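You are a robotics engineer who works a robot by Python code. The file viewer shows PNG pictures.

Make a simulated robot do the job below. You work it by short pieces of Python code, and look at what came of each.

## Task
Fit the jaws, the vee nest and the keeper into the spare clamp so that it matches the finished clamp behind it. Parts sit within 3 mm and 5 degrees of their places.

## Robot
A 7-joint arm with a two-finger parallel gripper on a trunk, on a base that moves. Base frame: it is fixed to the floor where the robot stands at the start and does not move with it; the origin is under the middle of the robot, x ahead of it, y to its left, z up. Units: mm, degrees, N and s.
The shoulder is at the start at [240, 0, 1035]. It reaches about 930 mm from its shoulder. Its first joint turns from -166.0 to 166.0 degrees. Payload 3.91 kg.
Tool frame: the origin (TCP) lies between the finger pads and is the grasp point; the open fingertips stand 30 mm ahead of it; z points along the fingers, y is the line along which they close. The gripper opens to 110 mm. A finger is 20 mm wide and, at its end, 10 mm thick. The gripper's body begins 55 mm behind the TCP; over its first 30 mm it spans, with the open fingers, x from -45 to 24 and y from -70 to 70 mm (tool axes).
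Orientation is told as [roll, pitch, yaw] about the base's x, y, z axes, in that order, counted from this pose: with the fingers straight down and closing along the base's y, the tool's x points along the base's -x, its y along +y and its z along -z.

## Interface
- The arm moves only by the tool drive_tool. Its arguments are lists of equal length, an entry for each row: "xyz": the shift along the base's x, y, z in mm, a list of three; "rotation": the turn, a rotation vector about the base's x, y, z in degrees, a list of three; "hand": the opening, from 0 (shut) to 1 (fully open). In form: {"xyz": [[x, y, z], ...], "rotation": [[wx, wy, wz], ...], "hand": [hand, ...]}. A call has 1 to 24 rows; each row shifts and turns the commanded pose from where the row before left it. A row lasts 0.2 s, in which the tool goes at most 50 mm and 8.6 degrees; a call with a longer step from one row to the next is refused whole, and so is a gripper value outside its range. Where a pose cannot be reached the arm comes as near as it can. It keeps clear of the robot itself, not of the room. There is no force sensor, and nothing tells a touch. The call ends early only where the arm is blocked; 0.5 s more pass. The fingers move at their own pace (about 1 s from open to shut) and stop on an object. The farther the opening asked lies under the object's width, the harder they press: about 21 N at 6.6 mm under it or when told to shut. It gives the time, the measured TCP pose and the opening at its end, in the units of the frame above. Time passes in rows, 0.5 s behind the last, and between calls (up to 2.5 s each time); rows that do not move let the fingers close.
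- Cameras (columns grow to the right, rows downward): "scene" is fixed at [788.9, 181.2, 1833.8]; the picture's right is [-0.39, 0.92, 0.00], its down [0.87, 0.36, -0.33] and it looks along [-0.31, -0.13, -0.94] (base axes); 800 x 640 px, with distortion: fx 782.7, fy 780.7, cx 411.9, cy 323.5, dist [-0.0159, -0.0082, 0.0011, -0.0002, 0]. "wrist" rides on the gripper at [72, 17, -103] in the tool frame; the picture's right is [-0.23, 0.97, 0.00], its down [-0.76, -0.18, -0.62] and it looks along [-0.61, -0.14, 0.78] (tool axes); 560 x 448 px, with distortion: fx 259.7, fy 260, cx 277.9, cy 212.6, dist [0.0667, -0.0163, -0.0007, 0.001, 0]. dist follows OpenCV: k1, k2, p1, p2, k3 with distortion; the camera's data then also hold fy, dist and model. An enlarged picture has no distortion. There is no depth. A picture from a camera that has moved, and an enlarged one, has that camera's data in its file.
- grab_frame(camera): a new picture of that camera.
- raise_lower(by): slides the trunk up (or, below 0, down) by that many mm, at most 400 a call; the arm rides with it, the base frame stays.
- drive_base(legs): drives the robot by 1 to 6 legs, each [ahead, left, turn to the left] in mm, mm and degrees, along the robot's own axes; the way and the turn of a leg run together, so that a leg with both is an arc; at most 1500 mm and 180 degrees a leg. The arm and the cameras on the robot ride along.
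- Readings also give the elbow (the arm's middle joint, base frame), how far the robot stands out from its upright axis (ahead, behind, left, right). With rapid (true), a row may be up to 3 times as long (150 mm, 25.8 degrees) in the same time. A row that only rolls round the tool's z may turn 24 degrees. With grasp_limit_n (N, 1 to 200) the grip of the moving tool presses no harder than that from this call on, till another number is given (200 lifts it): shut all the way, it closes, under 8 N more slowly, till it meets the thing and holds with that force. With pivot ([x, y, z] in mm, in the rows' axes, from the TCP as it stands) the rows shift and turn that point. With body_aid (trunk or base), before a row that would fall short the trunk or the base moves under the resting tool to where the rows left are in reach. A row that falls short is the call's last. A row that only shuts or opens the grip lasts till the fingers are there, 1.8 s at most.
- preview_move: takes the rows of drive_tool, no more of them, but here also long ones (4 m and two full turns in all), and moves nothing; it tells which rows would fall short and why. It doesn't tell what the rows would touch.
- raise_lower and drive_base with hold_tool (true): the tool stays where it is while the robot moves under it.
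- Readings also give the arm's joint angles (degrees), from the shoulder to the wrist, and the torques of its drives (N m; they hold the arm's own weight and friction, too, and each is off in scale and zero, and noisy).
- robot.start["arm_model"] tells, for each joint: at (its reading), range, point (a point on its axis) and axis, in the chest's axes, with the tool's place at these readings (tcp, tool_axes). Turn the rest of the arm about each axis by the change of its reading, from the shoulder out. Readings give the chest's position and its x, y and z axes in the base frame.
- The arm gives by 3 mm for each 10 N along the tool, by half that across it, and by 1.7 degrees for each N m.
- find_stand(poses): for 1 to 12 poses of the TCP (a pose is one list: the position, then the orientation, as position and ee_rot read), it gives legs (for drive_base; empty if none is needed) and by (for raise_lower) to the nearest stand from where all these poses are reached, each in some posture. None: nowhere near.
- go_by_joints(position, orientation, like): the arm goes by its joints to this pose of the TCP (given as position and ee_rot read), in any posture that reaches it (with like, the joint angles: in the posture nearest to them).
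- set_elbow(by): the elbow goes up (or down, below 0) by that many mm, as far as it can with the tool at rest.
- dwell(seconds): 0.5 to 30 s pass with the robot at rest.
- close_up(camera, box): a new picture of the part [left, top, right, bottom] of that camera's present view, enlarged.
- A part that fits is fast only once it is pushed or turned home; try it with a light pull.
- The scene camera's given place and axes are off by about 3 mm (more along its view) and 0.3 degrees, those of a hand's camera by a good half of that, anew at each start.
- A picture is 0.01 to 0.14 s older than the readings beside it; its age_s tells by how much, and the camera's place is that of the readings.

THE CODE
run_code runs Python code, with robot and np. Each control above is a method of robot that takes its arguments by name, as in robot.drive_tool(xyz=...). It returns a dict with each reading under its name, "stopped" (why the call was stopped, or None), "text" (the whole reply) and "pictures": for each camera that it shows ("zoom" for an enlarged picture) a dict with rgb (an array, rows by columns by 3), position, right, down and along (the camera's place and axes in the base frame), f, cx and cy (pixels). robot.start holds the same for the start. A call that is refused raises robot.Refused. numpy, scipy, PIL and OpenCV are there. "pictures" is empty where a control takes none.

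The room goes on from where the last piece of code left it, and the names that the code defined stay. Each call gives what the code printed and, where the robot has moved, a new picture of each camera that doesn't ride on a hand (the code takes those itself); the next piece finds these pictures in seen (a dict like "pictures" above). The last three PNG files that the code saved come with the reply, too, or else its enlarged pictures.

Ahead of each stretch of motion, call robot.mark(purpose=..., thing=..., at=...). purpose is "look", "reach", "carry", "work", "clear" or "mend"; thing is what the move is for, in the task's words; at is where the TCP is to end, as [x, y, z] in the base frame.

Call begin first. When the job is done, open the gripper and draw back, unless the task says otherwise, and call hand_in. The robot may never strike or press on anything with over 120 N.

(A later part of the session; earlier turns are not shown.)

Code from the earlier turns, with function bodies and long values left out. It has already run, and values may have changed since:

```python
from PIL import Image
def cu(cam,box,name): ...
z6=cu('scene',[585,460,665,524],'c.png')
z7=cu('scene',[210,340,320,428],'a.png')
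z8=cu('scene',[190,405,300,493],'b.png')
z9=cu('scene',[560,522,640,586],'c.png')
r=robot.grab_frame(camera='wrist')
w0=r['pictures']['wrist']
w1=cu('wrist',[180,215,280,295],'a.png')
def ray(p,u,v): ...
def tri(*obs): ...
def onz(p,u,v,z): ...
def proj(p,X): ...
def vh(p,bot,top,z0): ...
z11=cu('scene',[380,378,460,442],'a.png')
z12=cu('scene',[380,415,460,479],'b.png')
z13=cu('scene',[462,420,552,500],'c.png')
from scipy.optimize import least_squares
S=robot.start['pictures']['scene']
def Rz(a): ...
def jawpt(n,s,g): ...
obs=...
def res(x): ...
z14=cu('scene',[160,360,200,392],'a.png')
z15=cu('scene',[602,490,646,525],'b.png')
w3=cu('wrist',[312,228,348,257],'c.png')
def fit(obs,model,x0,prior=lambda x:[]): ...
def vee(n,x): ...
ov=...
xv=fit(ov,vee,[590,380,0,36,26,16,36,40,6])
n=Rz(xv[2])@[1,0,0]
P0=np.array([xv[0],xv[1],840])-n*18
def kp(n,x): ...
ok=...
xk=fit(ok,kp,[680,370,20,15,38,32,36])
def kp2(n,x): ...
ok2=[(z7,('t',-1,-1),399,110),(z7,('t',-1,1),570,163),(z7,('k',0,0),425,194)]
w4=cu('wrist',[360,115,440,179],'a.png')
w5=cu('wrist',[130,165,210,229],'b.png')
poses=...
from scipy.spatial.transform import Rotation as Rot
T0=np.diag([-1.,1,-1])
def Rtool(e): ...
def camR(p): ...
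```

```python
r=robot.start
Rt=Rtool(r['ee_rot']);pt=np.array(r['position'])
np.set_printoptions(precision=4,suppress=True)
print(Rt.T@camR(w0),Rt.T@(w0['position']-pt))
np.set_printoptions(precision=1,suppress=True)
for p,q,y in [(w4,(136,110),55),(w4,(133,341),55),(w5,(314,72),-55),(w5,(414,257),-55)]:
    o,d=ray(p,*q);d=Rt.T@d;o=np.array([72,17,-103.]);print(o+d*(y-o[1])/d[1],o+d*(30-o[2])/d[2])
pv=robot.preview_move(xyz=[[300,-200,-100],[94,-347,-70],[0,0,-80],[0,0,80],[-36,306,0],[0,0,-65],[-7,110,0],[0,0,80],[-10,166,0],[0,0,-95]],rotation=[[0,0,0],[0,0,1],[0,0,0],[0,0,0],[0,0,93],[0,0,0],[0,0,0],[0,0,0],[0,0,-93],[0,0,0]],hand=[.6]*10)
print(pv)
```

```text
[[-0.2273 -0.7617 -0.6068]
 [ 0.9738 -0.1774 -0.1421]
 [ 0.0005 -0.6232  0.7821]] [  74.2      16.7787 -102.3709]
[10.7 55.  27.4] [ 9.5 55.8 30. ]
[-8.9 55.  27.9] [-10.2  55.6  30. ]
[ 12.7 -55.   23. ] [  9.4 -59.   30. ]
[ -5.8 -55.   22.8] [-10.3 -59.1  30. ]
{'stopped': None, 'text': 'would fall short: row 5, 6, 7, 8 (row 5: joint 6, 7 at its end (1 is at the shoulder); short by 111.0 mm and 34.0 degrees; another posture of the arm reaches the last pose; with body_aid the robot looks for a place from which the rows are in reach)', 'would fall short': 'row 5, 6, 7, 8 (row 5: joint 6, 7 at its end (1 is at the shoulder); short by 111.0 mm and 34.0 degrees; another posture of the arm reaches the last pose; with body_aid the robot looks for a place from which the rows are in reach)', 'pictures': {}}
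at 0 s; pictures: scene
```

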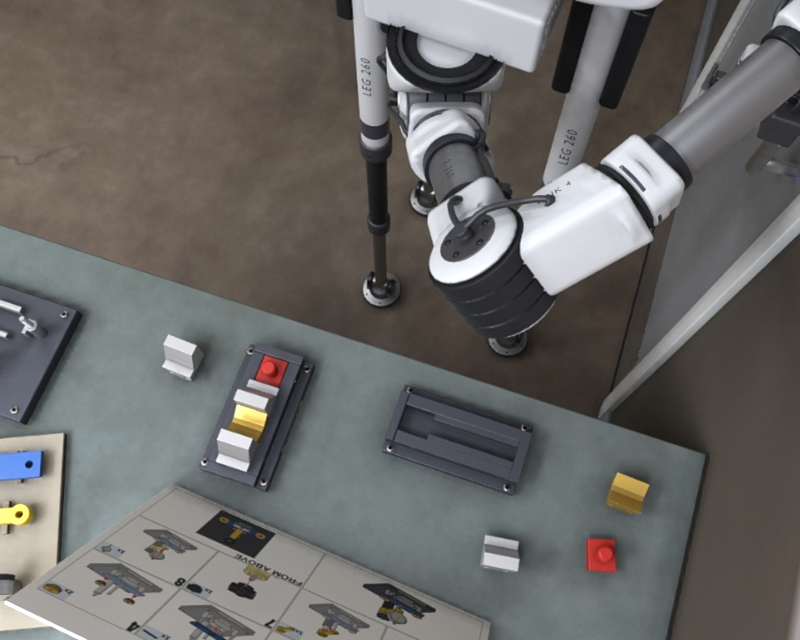

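```python
def prev(wps,p0,y0):
    xyz=[];rot=[]
    p=np.array(p0,float);y=y0
    for w in wps:
        xyz.append(list(np.array(w[:3])-p));rot.append([0,0,w[3]-y]);p=np.array(w[:3],float);y=w[3]
    return robot.preview_move(xyz=xyz,rotation=rot,hand=[.6]*len(xyz))['text']
print(prev([[700,258,980,12],[707,260,892,12],[707,260,950,12],[594,107,960,-86],[594,107,904,-86],[587,215,904,-86],[587,215,980,-86],[577,378,960,1],[577,378,889,1],[577,378,980,1],[594,107,970,-86],[594,107,904,-86],[589,180,904,-86],[589,180,980,-86],[630,-204,980,1],[630,-204,892,1],[630,-204,990,1],[594,107,970,-86],[594,107,904,-86],[592,144,904,-86],[592,144,990,-86],[657,373,970,20],[657,373,890,20]],pt,0))
am=robot.start['arm_model']
def fk(q,chest=None):
    R=np.eye(3);t=np.zeros(3);pts=[]
    for i in range(7):
        a=np.array(am['axis'][i]);p=np.array(am['point'][i])
        pts.append(R@p+t)
        Ri=Rot.from_rotvec(a/np.linalg.norm(a)*np.radians(q[i]-am['at'][i])).as_matrix()
        t=t+R@(p-Ri@p);R=R@Ri
    c=np.array(robot.start['chest position']) if chest is None else np.array(chest)
    return R@np.array(am['tcp'])+t+c,R@np.array(am['tool_axes']).T,np.array(pts)+c
def ikpath(wps,q,p0,y0):
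    q=np.array(q,float);prevw=np.r_[p0,y0];lo,hi=np.array(am['range']).T
    for w in wps:
        for s in np.linspace(0,1,11)[1:]:
            ww=prevw+(np.array(w)-prevw)*s;q0=q.copy()
            def rs(q):
                p,R,_=fk(q);return np.r_[p-ww[:3],Rot.from_matrix(R@Rtool([0,0,ww[3]]).T).as_rotvec()*300,(q-q0)*.02]
            q=least_squares(rs,np.clip(q,lo+.01,hi-.01),bounds=(lo,hi)).x
        prevw=np.array(w,float);p,R,pts=fk(q);print(w,q,'elbow',pts[3],np.linalg.norm(p-w[:3]).round(1))
ikpath([[700,258,980,12],[707,260,892,12],[594,107,960,-86],[587,215,904,-86],[577,378,889,1],[594,107,904,-86],[630,-204,892,1],[594,107,904,-86],[657,373,890,20]],am['at'],pt,0)
```

```text
every row is in reach
[700, 258, 980, 12] [  14.9   90.2  -68.1   92.7  -88.7  111.8 -113.9] elbow [ 596.7  -61.4 1050.3] 0.0
[707, 260, 892, 12] [  16.6   83.3  -74.8   95.1  -95.5  105.6 -115.1] elbow [ 593.9  -70.4 1003.1] 0.0
[594, 107, 960, -86] [ 41.5  83.9 -64.7 125.7 -79.8 114.   -9. ] elbow [ 530.8 -215.  1012.7] 0.0
[587, 215, 904, -86] [ 26.4  82.6 -73.9 121.3 -88.1 107.6   0.1] elbow [ 576.4 -129.5  998.9] 0.0
[577, 378, 889, 1] [  1.3  85.3 -77.6 101.6 -92.2 103.1 -81.4] elbow [ 600.6   26.1 1013.7] 0.0
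[594, 107, 904, -86] [ 44.3  80.7 -72.7 128.5 -86.6 109.3 -10.7] elbow [ 519.4 -225.7  987.9] 0.0
[630, -204, 892, 1] [  81.7   76.9  -71.7  115.5  -94.5  112.  -150.2] elbow [ 324.3 -345.   964.9] 0.0
[594, 107, 904, -86] [ 44.6  81.7 -73.2 128.5 -86.1 108.3 -10.8] elbow [ 518.8 -227.6  993.8] 0.0
[657, 373, 890, 20] [   1.8   87.2  -78.5   89.1  -93.1  101.5 -113.3] elbow [ 601.3   22.5 1025.1] 0.0
at 0 s; pictures: scene
```

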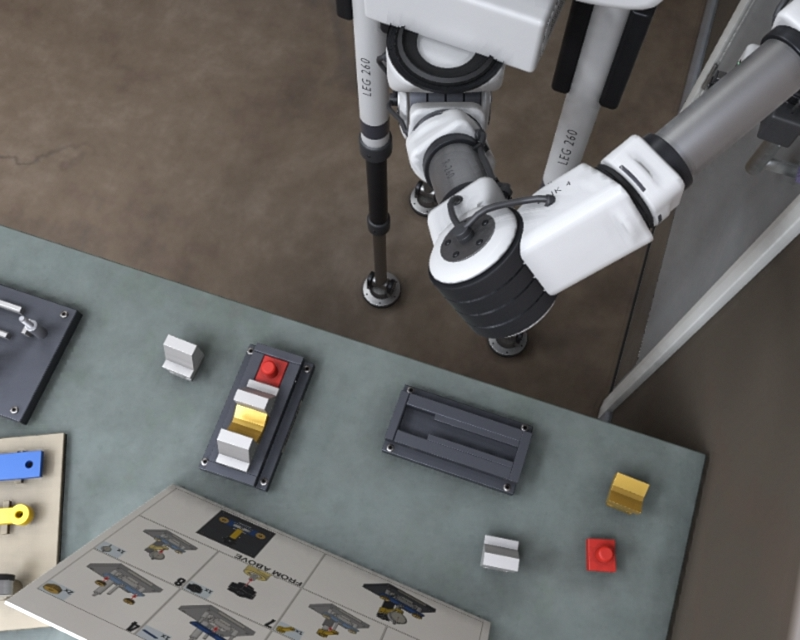

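```python
cmd=np.array([235.8,342.8,1140.9,0.0]);hand=1.0;log=[]
def plan(wps,v=40.,w=7.5,blend=35.,nmin=2):
    P=[cmd.copy()]+[np.array(a,float) for a in wps]
    sc=np.array([1,1,1,v/w]);pts=[P[0]]
    for i in range(1,len(P)-1):
        a,b,c=P[i-1],P[i],P[i+1];la,lc=np.linalg.norm((b-a)*sc),np.linalg.norm((c-b)*sc)
        bl=blend[i-1] if np.ndim(blend) else blend
        A=b+(a-b)*min(bl/la,.5 if i>1 else .9);C=b+(c-b)*min(bl/lc,.5 if i<len(P)-2 else .9)
        pts+=[(1-t)**2*A+2*t*(1-t)*b+t*t*C for t in np.linspace(0,1,12)]
    pts=np.array(pts+[P[-1]]);d=np.diff(pts,axis=0)
    s=np.r_[0,np.cumsum(np.maximum(np.linalg.norm(d[:,:3],axis=1)/v,np.abs(d[:,3])/w)+1e-9)]
    for n in range(nmin,60):
        k=np.arange(n);pr=np.minimum(np.minimum((k+1)/3,(n-k)/3.5),1)
        if pr.sum()>=s[-1]:break
    ss=np.r_[0,np.cumsum(pr)]/pr.sum()*s[-1]
    return np.array([np.interp(ss,s,pts[:,j]) for j in range(4)]).T
def show(r):
    print({k:r.get(k) for k in ('stopped','t','position','ee_rot','width','elbow','joint angles','joint torques','chest position')},'cmd',cmd)
def go(wps,h=None,hspan=(0,1),tail=0,**kw):
    global cmd,hand,last
    ex={k:kw.pop(k) for k in ('grasp_limit_n',) if k in kw}
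    Q=plan(wps,**kw);D=np.diff(Q,axis=0);n=len(D)
    if h is None:h=hand
    hs=hand+(h-hand)*np.clip(((np.arange(n)+1)/n-hspan[0])/(hspan[1]-hspan[0]),0,1)
    if tail:D=np.r_[D,np.zeros((tail,4))];hs=np.r_[hs,[h]*tail]
    for i in range(0,len(D),24):
        d=D[i:i+24]
        last=robot.drive_tool(xyz=d[:,:3].tolist(),rotation=[[0,0,float(a)] for a in d[:,3]],hand=[float(a) for a in hs[i:i+24]],**ex)
        cmd=cmd+d.sum(0);hand=float(hs[i:i+24][-1]);log.append((cmd.copy(),{k:v for k,v in last.items() if k!='pictures'}))
        if last['stopped']:print(last['text']);break
    show(last);return last
def grip(h,**kw):
    global hand,last
    last=robot.drive_tool(xyz=[[0,0,0]],rotation=[[0,0,0]],hand=[h],**kw);hand=h
    log.append((cmd.copy(),{k:v for k,v in last.items() if k!='pictures'}));show(last);return last
def wrist(name='a.png'):
    p=robot.grab_frame(camera='wrist')['pictures']['wrist']
    p['tcp']=np.array(last['position']);p['ee']=np.array(last['ee_rot']);p['cmd']=cmd.copy()
    Rt=Rtool(p['ee']);print('cam in tool',Rt.T@(p['position']-p['tcp']))
    if name:Image.fromarray(p['rgb']).resize((1120,896),Image.LANCZOS).save(name)
    return p
robot.mark(purpose='reach',thing='first jaw',at=[707,260,892])
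go([[590,282,1030,9]],h=0.62)
print(last['text'])
A0=wrist()
```

```text
{'stopped': None, 't': 2.8, 'position': [591.6, 280.2, 1032.5], 'ee_rot': [-0.2, 0.2, 9.0], 'width': 68.2, 'elbow': [575.7, -68.5, 1146.1], 'joint angles': [17.3, 106.3, -71.6, 105.3, -68.8, 102.9, -95.9], 'joint torques': [1.07, 13.97, 9.72, -3.01, -0.02, 0.11, 0.02], 'chest position': [139.8, 0.3, 1034.0]} cmd [ 590.  282. 1030.    9.]
t: 2.8
position: [591.6, 280.2, 1032.5]
ee_rot: [-0.2, 0.2, 9.0]
width: 68.2
joint angles: [17.3, 106.3, -71.6, 105.3, -68.8, 102.9, -95.9]
joint torques: [1.07, 13.97, 9.72, -3.01, -0.02, 0.11, 0.02]
elbow: [575.7, -68.5, 1146.1]
joints allow a turn about the tool's z of: [270.0, -80.0]
trunk travel left (down, up): [-550.0, 132.0]
robot x, y, heading: [-2.3, 1.0, -0.0]
stands out: [662.0, 340.0, 340.0, 340.0]
chest position: [139.8, 0.3, 1034.0]
chest axes: [[1.0, 0.0, -0.0001], [0.0, 1.0, 0.0001], [0.0001, -0.0001, 1.0]]
cam in tool [  74.3   15.3 -101.7]
at 3 s; pictures: scene, a.png
```

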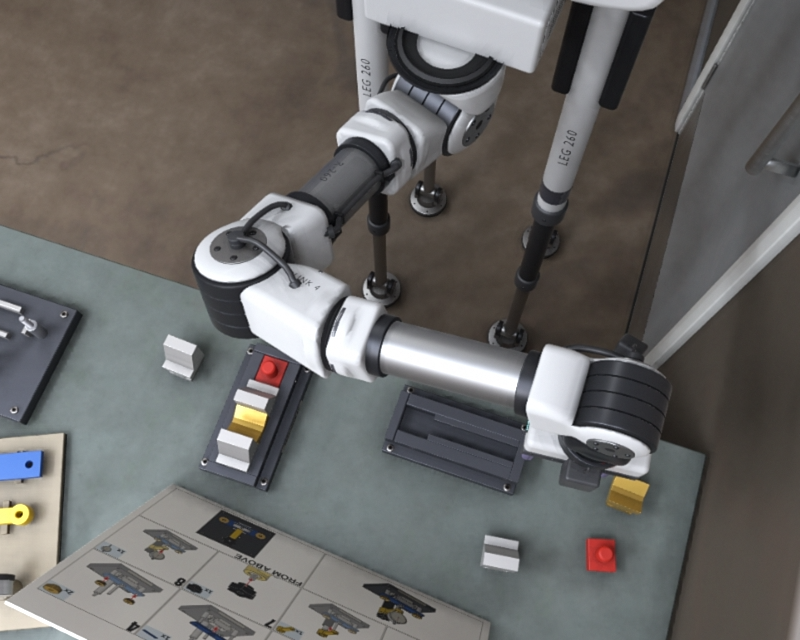

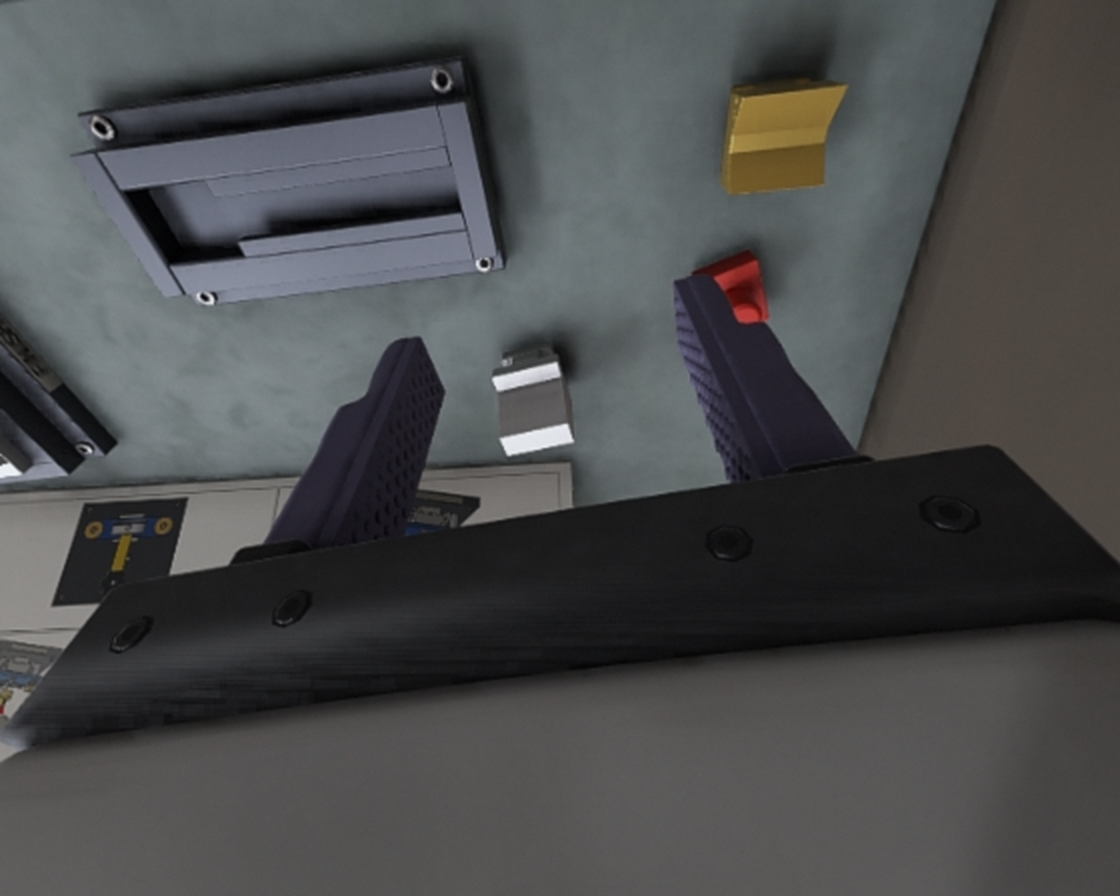

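```python
def cw(box,name,scale=2):
    z=robot.close_up(camera='wrist',box=box)['pictures']['zoom']
    z['rgb']=np.array(Image.fromarray(z['rgb']).resize((z['rgb'].shape[1]*scale,z['rgb'].shape[0]*scale),Image.BICUBIC))
    z['f']*=scale;z['cx']=(z['cx']+.5)*scale-.5;z['cy']=(z['cy']+.5)*scale-.5
    z['cmd']=cmd.copy();z['tcp']=np.array(last['position']);z['ee']=np.array(last['ee_rot'])
    if name:Image.fromarray(z['rgb']).save(name)
    return z
np.set_printoptions(precision=2,suppress=True)
Rc=Rtool([0,0,cmd[3]]);print(A0['position'],Rc.T@(A0['position']-cmd[:3]))
print(Rot.from_matrix(camR(A0)@(Rtool([0.1,0,0]).T@camR(w0)).T@Rc.T).as_rotvec(degrees=True))
A1=cw([25,45,160,153],'a.png');A2=cw([140,20,290,140],'b.png');A3=cw([228,165,308,229],'c.png')
```

```text
[ 516.1  284.1 1134.4] [  72.66   13.63 -104.4 ]
[-0.16  0.11  0.09]
at 3 s; pictures: a.png, b.png, c.png
```

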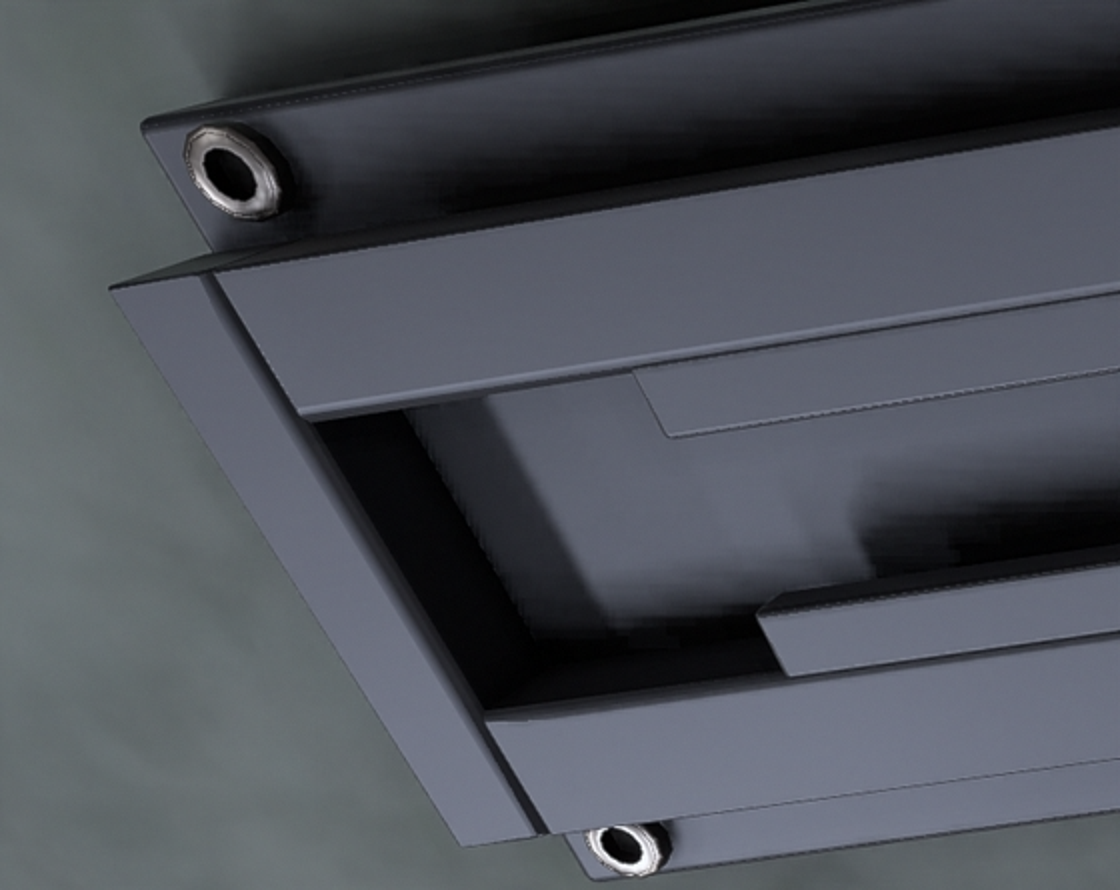

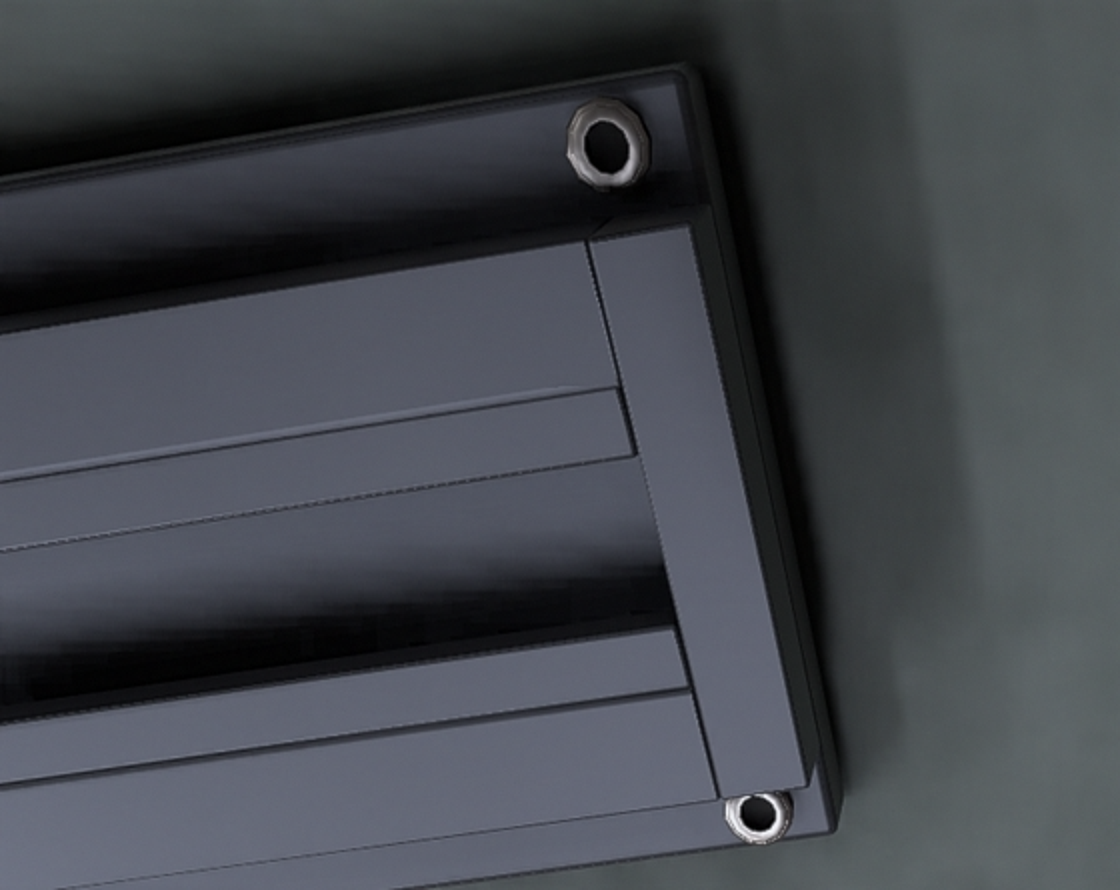

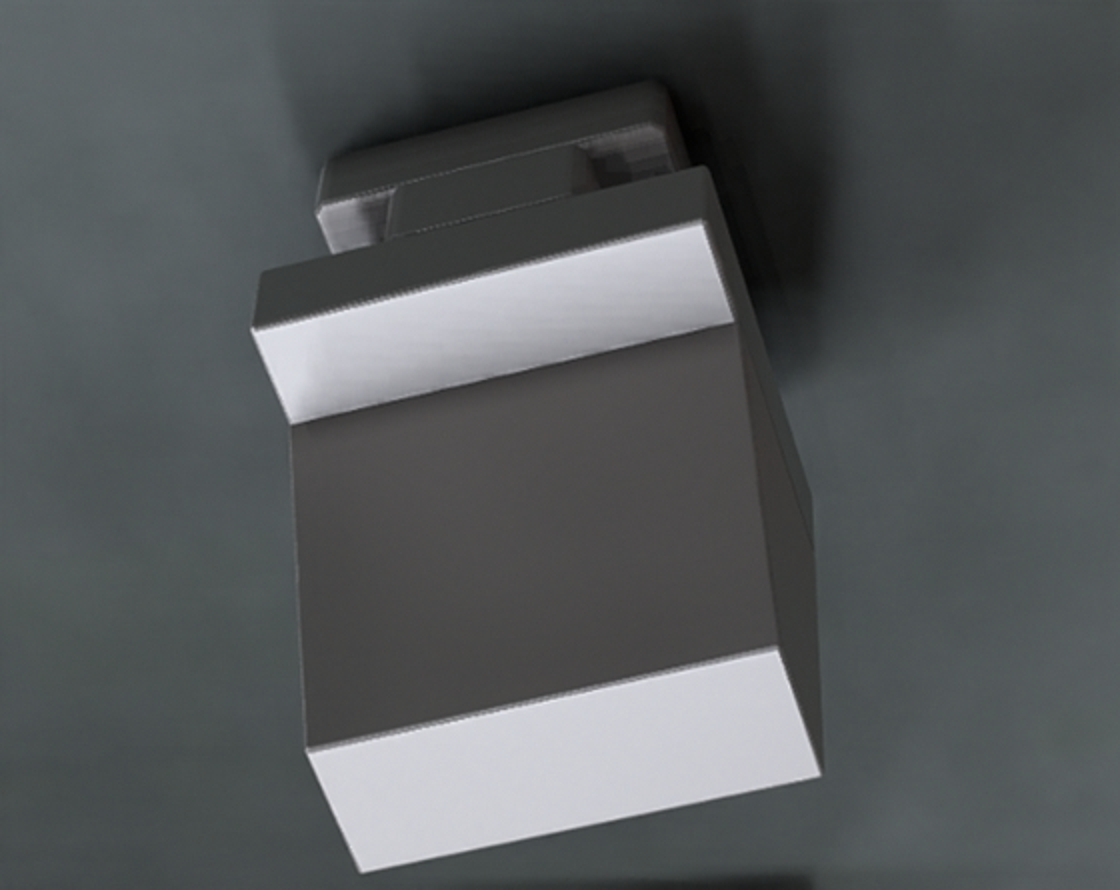

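```python
A4=cw([350,30,435,100],'a.png');A5=cw([325,115,405,179],'b.png');A6=cw([165,155,245,219],'c.png')
```

```text
at 3 s; pictures: a.png, b.png, c.png
```

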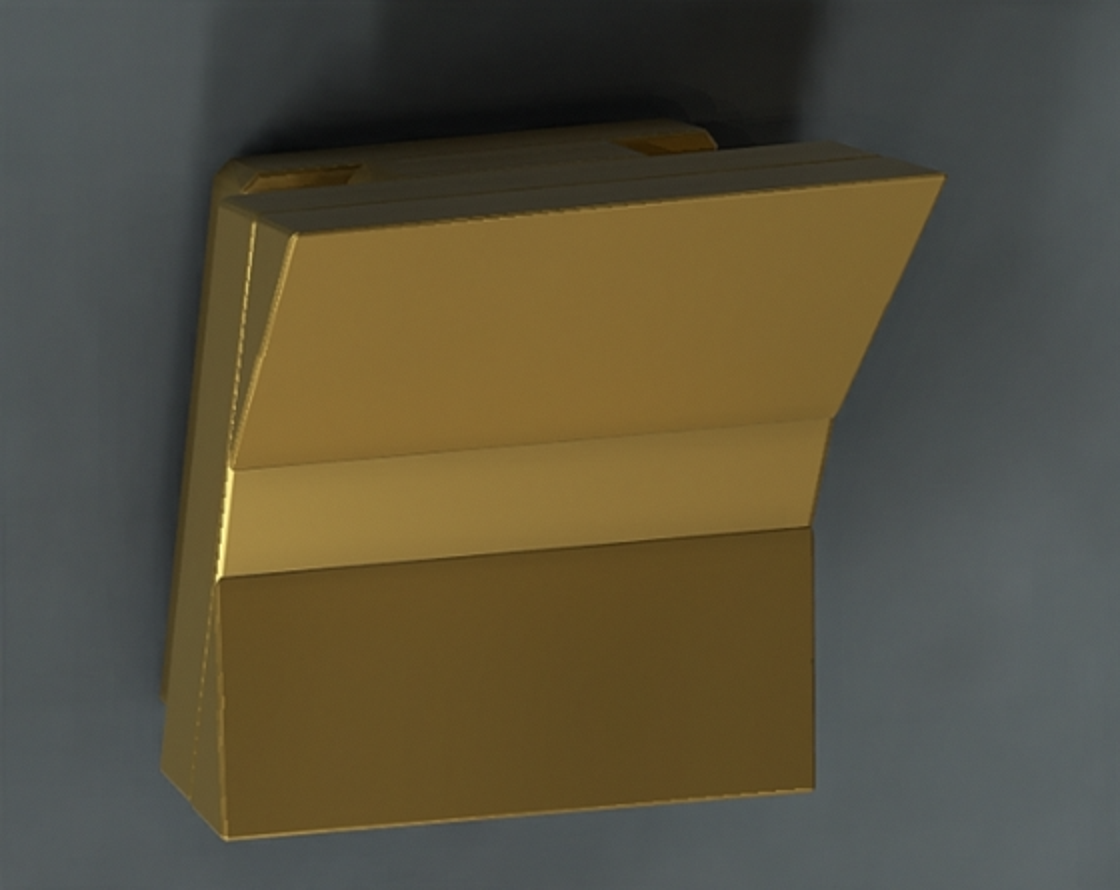

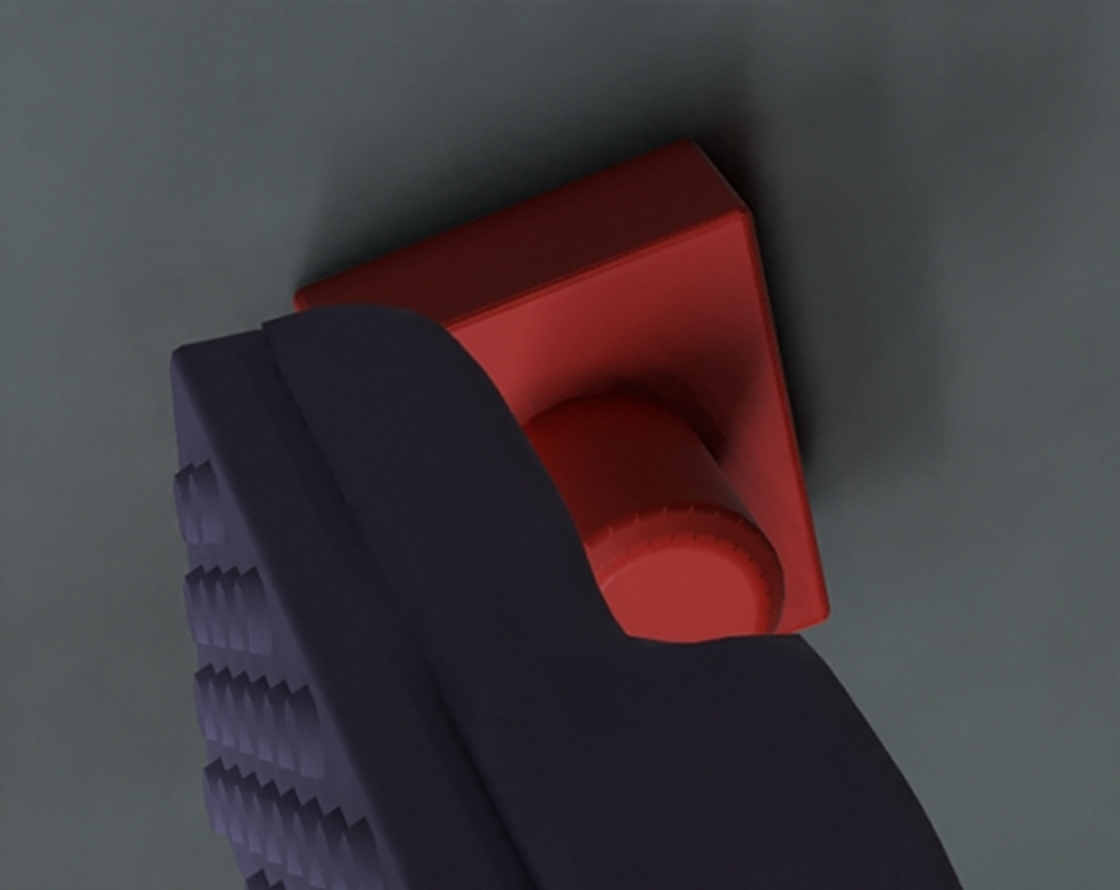

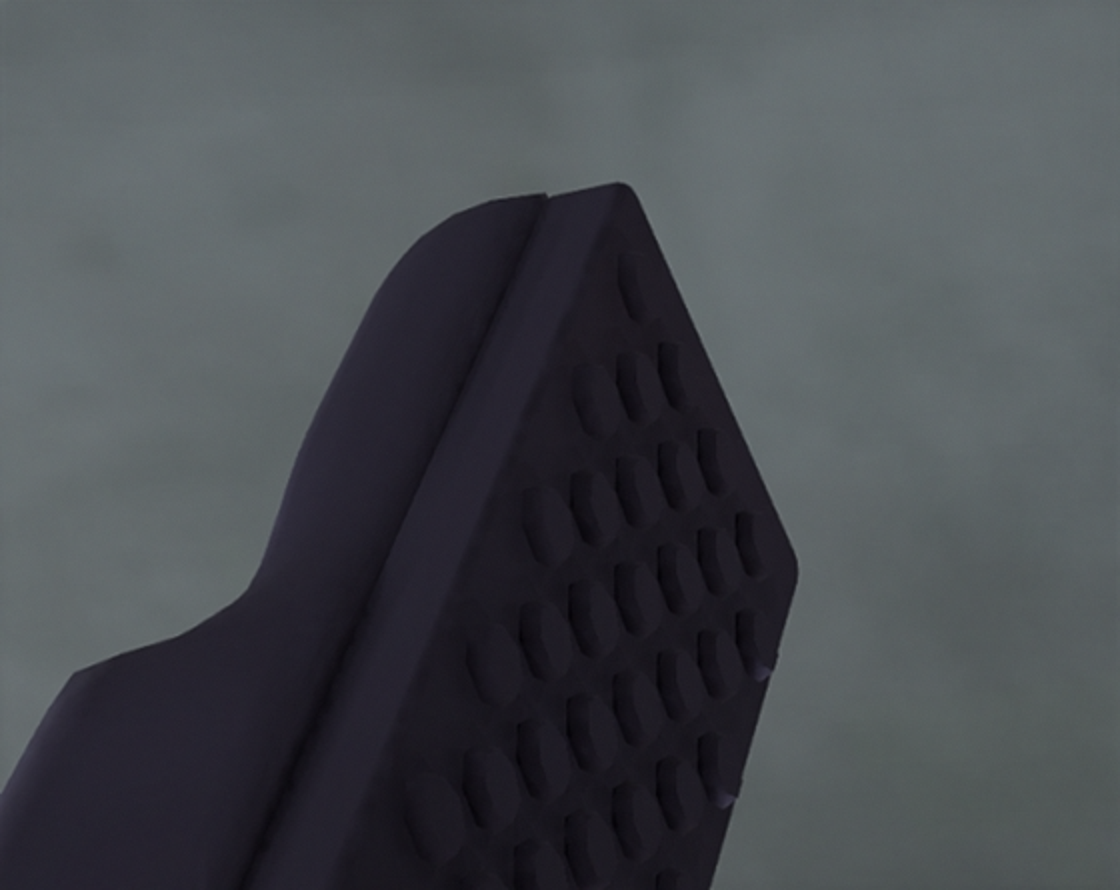

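```python
PR={}  # name:(value,sigma)
def par(n,v,s=1e3):PR[n]=[float(v),float(s),float(v)]
def pose6(n,st,sr):
    for i in range(3):par(f'{n}t{i}',0,st);par(f'{n}r{i}',0,sr)
pose6('sc',3,.3);pose6('mt',1.8,.18)
for k,v in dict(zt=840,a1=-3,a2=149,bs=39,zs=20,e=10,bw=33,zr=31,Ls=148,lp=39,bl=10,bo=17.5,zl=31,zlb=25,zp=14,L=36,W=40,H=56,t=14,hs=26,d=10,hb=17,hf=8,Hv=35,fl=6.4,KL=37,KW=32,KH=16,KK=40,zin=14).items():par(k,v,20)
par('dp',1,.5);par('fw',10,.4);par('zf',30,.5)
for k,v in dict(SP=(595.5,87.6,93.9),FI=(589,-90.5,4.8),JL=(635.4,-204.2,.9),JR=(703,258.8,191.7),VE=(577.2,377.7,1),KE=(656.6,373.5,19.8),FN=(643.9,-86.9,184.9),FF=(716.9,-81,4.9)).items():
    for i in range(3):par(k+'xya'[i],v[i],50)
def local(n,s,P):
    g=P
    if n in('s1','s2'):return (g['a'+n[1]],s*g['bs'],g['zs'])
    D={'e1':(-g['e'],s*g['bw'],g['zr']),'e1b':(-g['e'],s*g['bw'],g['zp']),'e2':(g['Ls']+g['e'],s*g['bw'],g['zr']),'e2b':(g['Ls']+g['e'],s*g['bw'],g['zp']),'e2i':(g['Ls'],s*g['bw'],g['zr']),
    'li':(g['lp'],s*g['bl'],g['zl']),'lo':(g['lp'],s*g['bo'],g['zl']),'lb':(g['lp'],s*g['bl'],g['zlb']),'li2':(g['Ls'],s*g['bl'],g['zl']),'lo2':(g['Ls'],s*g['bo'],g['zl'])}
    if n in D:return D[n]
    L,W=g['L']/2,s*g['W']/2
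    D={'tf':(-L,W,g['H']),'tb':(-L+g['t'],W,g['H']),'si':(L-g['d'],W,g['hs']),'so':(L,W,g['hs']),'sb':(L,W,g['hb']),'fb':(-L,W,g['hb']),'fs':(-L,W,g['hs']),
    'vt+':(L,W,g['Hv']),'vt-':(-L,W,g['Hv']),'vv+':(g['fl']/2,W,g['hs']),'vv-':(-g['fl']/2,W,g['hs']),
    'kt+':(g['KL']/2,s*g['KW']/2,g['KH']),'kt-':(-g['KL']/2,s*g['KW']/2,g['KH']),'kb+':(g['KL']/2,s*g['KW']/2,0),'kb-':(-g['KL']/2,s*g['KW']/2,0),'kk':(0,0,g['KK']),
    'fo+':(L-.7,s*14.3,.3),'fo-':(-L+.7,s*14.3,.3),'ft+':(L,s*14,g['hf']),'ft-':(-L,s*14,g['hf'])}
    return D[n]
def world(o,n,s,P):
    z=P['zt']+(P['zin'] if o in('FN','FF') else 0)
    return Rz(P[o+'a'])@np.array(local(n,s,P))+[P[o+'x'],P[o+'y'],z]
def six(n,P):return Rot.from_rotvec([P[f'{n}r{i}'] for i in range(3)],degrees=True).as_matrix(),np.array([P[f'{n}t{i}'] for i in range(3)])
Rn=Rtool([0.1,0,0]).T@camR(w0)
# nominal mount from the stated axes
u,_,vt=np.linalg.svd(Rn);Rn=u@vt;tn=np.array([72,17,-103.])
ST={}
def station(n,p):
    # tool pose from the readings: mean of the TCP reading, the camera's and the command
    Rr=Rot.from_matrix([Rtool(p['ee']),camR(p)@Rn.T]).mean().as_matrix()
    ST[n]=(Rr,(p['tcp']+(p['position']-Rr@tn))/2);pose6(n,.8,.1)
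def toolpose(n,P):
    R,t=ST[n];dR,dt=six(n,P);return dR@R,t+dt
def mount(P):
    mR,mt=six('mt',P);return mR@Rn,tn+mt
def campose(n,P):
    if n=='sc':
        dR,dt=six('sc',P);u,_,vt=np.linalg.svd(camR(S));return dR@u@vt,S['position']+dt
    R,t=toolpose(n,P);mR,mt=mount(P);return R@mR,t+R@mt
def fixed(p,n,P):
    R,t=campose(n,P);q=dict(p);q.update(position=t,right=R[:,0],down=R[:,1],along=R[:,2]);return q
w0['tcp']=pt;w0['ee']=np.array([0.1,0,0]);station('W0',w0);station('A',A0)
OB=[]
def add(st,p,o,l,sig=1.5):
    for n,s,u,v in l:OB.append((st,p,o,n,s,u,v,sig))
for k,(p,l) in obs.items():add('sc',p,k,[a for a in l if not(k=='JL' and a[0]=='sb' and a[1]==1)])
add('sc',z14,'JL',[('fo+',-1,268,283),('fo+',1,583,407)],4)
add('sc',z6,'VE',[('vt-',-1,328,125),('vt-',1,642,247),('vt+',1,559,527),('vt+',-1,243,402),('vv-',-1,280,249),('vv-',1,589,369),('vv+',1,574,419),('vv+',-1,261,297),('sb',-1,208,417),('sb',1,520,544)])
add('sc',z9,'KE',[('kt-',-1,286,162),('kt-',1,548,175),('kt+',1,557,496),('kt+',-1,293,481),('kb-',-1,257,174),('kb+',-1,264,486),('kk',0,466,316)],2)
add('sc',z11,'SP',[('s1',1,307,119),('e1',1,217,122),('e1',-1,48,595),('lo',1,557,358),('li',1,540,410),('li',-1,491,560),('lo',-1,472,613)])
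add('sc',z12,'SP',[('s1',-1,105,326),('e1b',-1,54,252)])
add('sc',z13,'SP',[('s2',1,543,61),('s2',-1,401,538),('e2',1,602,107),('e2',-1,488,500),('e2i',1,530,85),('e2i',-1,416,475),('lo2',1,499,171),('li2',1,486,217),('li2',-1,448,336),('lo2',-1,436,381)])
add('sc',z7,'FI',[('s1',-1,295,79),('s1',1,707,209),('e1',-1,341,18),('e1',1,680,124)])
add('sc',z8,'FI',[('s2',-1,107,411),('s2',1,537,554),('e2',-1,108,469),('e2',1,463,584),('e2b',1,482,597)])
add('W0',w1,'SP',[('s2',1,447,190),('s1',1,79,269.5)],1)
add('W0',w3,'VE',[('fb',-1,124,250),('fb',1,425,200)])
add('A',A1,'SP',[('s1',1,230,172),('s1',-1,622,846),('e1',1,109,289),('e1',-1,463,846),('li',1,671,437),('lo',1,633,370),('li',-1,757,615),('lo',-1,790,677),('lb',-1,779,594)],2)
add('A',A2,'SP',[('s2',1,606,146),('s2',-1,758,815),('e2',1,690,225),('e2',-1,806,786),('e2i',1,589,240),('e2i',-1,720,798),('lo2',1,617,388),('li2',1,634,455),('li2',-1,675,629),('lo2',-1,690,687),('e2b',1,709,204)],2)
add('A',A3,'JR',[('sb',1,261,272),('sb',-1,706,166),('so',1,251,329),('so',-1,704,220),('si',1,291,424),('si',-1,735,321),('tb',1,306,750),('tb',-1,779,649),('tf',1,362,873),('tf',-1,822,774)],2)
add('A',A3,'JR',[('fo+',1,335,155),('fo+',-1,650,79),('ft+',1,328,206),('ft+',-1,648,123)],4)
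add('A',A4,'VE',[('vt-',-1,294,235),('vt-',1,946,175),('vt+',1,815,790),('vt+',-1,226,840),('vv-',-1,232,469),('vv-',1,834,416),('vv+',1,812,526),('vv+',-1,220,577),('sb',-1,162,770),('fb',1,829,141)],2)
add('A',A5,'KE',[('kb-',-1,293,295),('kb-',1,695,139),('kt-',1,750,208),('kt+',1,831,618)],3)
FG=[(w4,110,1,1,135,108),(w4,110,-1,1,133,342),(w5,110,1,-1,315,70),(w5,110,-1,-1,415,258),(A5,68.2,1,1,170,350),(A6,68.2,1,-1,631,180),(A6,68.2,-1,-1,800,566)]
def pj(p,R,t,X):
    c=R.T@(X-t);return np.array([c[0]/c[2]*p['f']+p['cx'],c[1]/c[2]*p['f']+p['cy']])
HELD={}
def solve(verbose=True):
    ks=list(PR);m=np.array([PR[k][0] for k in ks]);sg=np.array([PR[k][1] for k in ks])
    def rs(x):
        P=dict(zip(ks,x));C={n:campose(n,P) for n in list(ST)+['sc']};out=[]
        mR,mt=mount(P)
        for st,p,o,n,s,u,v,sig in OB:
            if o in HELD:
                R,t=heldpose(o,P);out+=list((pj(p,mR,mt,R@np.array(local(n,s,P))+t)-[u,v])/sig)
            else:out+=list((pj(p,*C[st],world(o,n,s,P))-[u,v])/sig)
        for p,w,sx,sy,u,v in FG:out+=list((pj(p,mR,mt,np.array([sx*P['fw'],sy*(w/2+P['dp']),P['zf']]))-[u,v])/3)
        return np.r_[out,(x-m)/sg]
    f=least_squares(rs,[PR[k][2] for k in ks],x_scale='jac',loss='soft_l1',f_scale=2.5,max_nfev=25)
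    for k,v in zip(ks,f.x):PR[k][2]=v
    global P,SD
    P=dict(zip(ks,f.x));SD=dict(zip(ks,np.sqrt(np.diag(np.linalg.inv(f.jac.T@f.jac)))))
    e=f.fun[:2*len(OB)].reshape(-1,2);print('rms',e.std().round(2),'bad',[(o[0],o[2],o[3],o[4],q.round(1)) for o,q in zip(OB,e) if np.abs(q).max()>3],'fing',f.fun[2*len(OB):2*len(OB)+2*len(FG)].round(1))
    if verbose:print({k:(round(float(P[k]),2),round(float(SD[k]),2)) for k in ks})
solve()
```

```text
rms 0.8 bad [('sc', 'SP', 'e2i', -1, array([-3.5, -0.4]))] fing [-0.2  0.6  0.1  0.   0.1  0.2  0.7 -0.3  0.1 -0.2 -0.5 -0.1  0.2  0. ]
{'sct0': (-1.98, 1.83), 'scr0': (-0.03, 0.07), 'sct1': (1.67, 1.37), 'scr1': (0.43, 0.09), 'sct2': (0.16, 1.94), 'scr2': (-0.23, 0.11), 'mtt0': (-1.13, 0.45), 'mtr0': (-0.12, 0.09), 'mtt1': (0.88, 0.28), 'mtr1': (0.03, 0.1), 'mtt2': (2.45, 0.82), 'mtr2': (-0.03, 0.08), 'zt': (850.35, 1.52), 'a1': (-2.28, 0.2), 'a2': (148.94, 0.45), 'bs': (39.18, 0.12), 'zs': (16.93, 0.53), 'e': (11.97, 0.13), 'bw': (31.77, 0.1), 'zr': (29.83, 0.52), 'Ls': (146.62, 0.45), 'lp': (38.28, 0.22), 'bl': (9.8, 0.08), 'bo': (17.01, 0.09), 'zl': (29.77, 0.52), 'zlb': (23.9, 0.69), 'zp': (12.98, 0.9), 'L': (35.64, 0.11), 'W': (39.46, 0.11), 'H': (56.12, 0.43), 't': (13.72, 0.09), 'hs': (26.26, 0.4), 'd': (10.04, 0.09), 'hb': (17.16, 0.41), 'hf': (8.35, 0.66), 'Hv': (34.86, 0.44), 'fl': (6.52, 0.11), 'KL': (36.52, 0.2), 'KW': (31.56, 0.18), 'KH': (15.61, 0.45), 'KK': (38.73, 1.07), 'zin': (14.69, 2.52), 'dp': (1.08, 0.22), 'fw': (9.73, 0.09), 'zf': (29.84, 0.49), 'SPx': (588.23, 1.01), 'SPy': (90.23, 0.95), 'SPa': (93.67, 0.11), 'FIx': (579.5, 1.2), 'FIy': (-87.1, 1.31), 'FIa': (4.58, 0.13), 'JLx': (626.28, 1.4), 'JLy': (-198.67, 1.59), 'JLa': (0.81, 0.19), 'JRx': (695.18, 1.11), 'JRy': (259.47, 0.76), 'JRa': (191.45, 0.15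), 'VEx': (570.72, 0.91), 'VEy': (377.79, 0.71), 'VEa': (0.58, 0.13), 'KEx': (649.37, 1.03), 'KEy': (373.56, 0.75), 'KEa': (19.37, 0.23), 'FNx': (635.4, 1.33), 'FNy': (-82.35, 1.45), 'FNa': (184.73, 0.24), 'FFx': (707.76, 1.38), 'FFy': (-76.71, 1.45), 'FFa': (4.77, 0.23), 'W0t0': (0.31, 0.75), 'W0r0': (-0.07, 0.09), 'W0t1': (-0.24, 0.69), 'W0r1': (-0.02, 0.09), 'W0t2': (0.03, 0.69), 'W0r2': (0.03, 0.08), 'At0': (-0.15, 0.71), 'Ar0': (0.08, 0.08), 'At1': (0.12, 0.67), 'Ar1': (0.04, 0.09), 'At2': (-0.06, 0.69), 'Ar2': (-0.02, 0.09)}
at 3 s; pictures: none, as the robot has not moved
```

```python
go([[699,260.3,985,11.45],[699,260.3,950,11.45]],blend=30)
B0=wrist();station('B',B0)
def boxfor(p,Xs,m=6):
    q=proj(p,np.array(Xs));lo=q.min(0)-m;hi=q.max(0)+m
    w=max(hi[0]-lo[0],(hi[1]-lo[1])*1.25);c=(lo+hi)/2;h=w/1.25
    l=np.clip(c[0]-w/2,0,560-w);t=np.clip(c[1]-h/2,0,448-h)
    return [int(l),int(t),int(l+w),int(t+h)]
P.update({f'B{a}{i}':0 for a in 'tr' for i in range(3)})
B1=cw(boxfor(fixed(B0,'B',P),[world('JR',n,s,P) for n in ('tf','sb','fo+','so') for s in(1,-1)]),'b.png')
for n in ('sb','so','si','tb','tf','fo+','ft+'):print(n,[proj(fixed(B1,'B',P),world('JR',n,s,P))[0].round(0) for s in (1,-1)])
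```

```text
{'stopped': None, 't': 4.5, 'position': [698.7, 257.8, 950.5], 'ee_rot': [0.0, 0.1, 11.4], 'width': 68.2, 'elbow': [584.3, -82.5, 1108.0], 'joint angles': [18.9, 101.0, -82.5, 94.6, -78.3, 96.6, -114.4], 'joint torques': [0.8, 17.09, 10.6, -2.8, -0.01, 0.11, -0.04], 'chest position': [140.2, -0.3, 1034.5]} cmd [699.   260.3  950.    11.45]
cam in tool [  73.83   17.71 -101.67]
sb [array([267., 208.]), array([755.,  90.])]
so [array([255., 246.]), array([763., 124.])]
si [array([294., 371.]), array([786., 257.])]
tb [array([305., 684.]), array([848., 569.])]
tf [array([359., 841.]), array([876., 737.])]
fo+ [array([350., 138.]), array([679.,  57.])]
ft+ [array([344., 158.]), array([677.,  76.])]
at 4 s; pictures: scene, a.png, b.png
```

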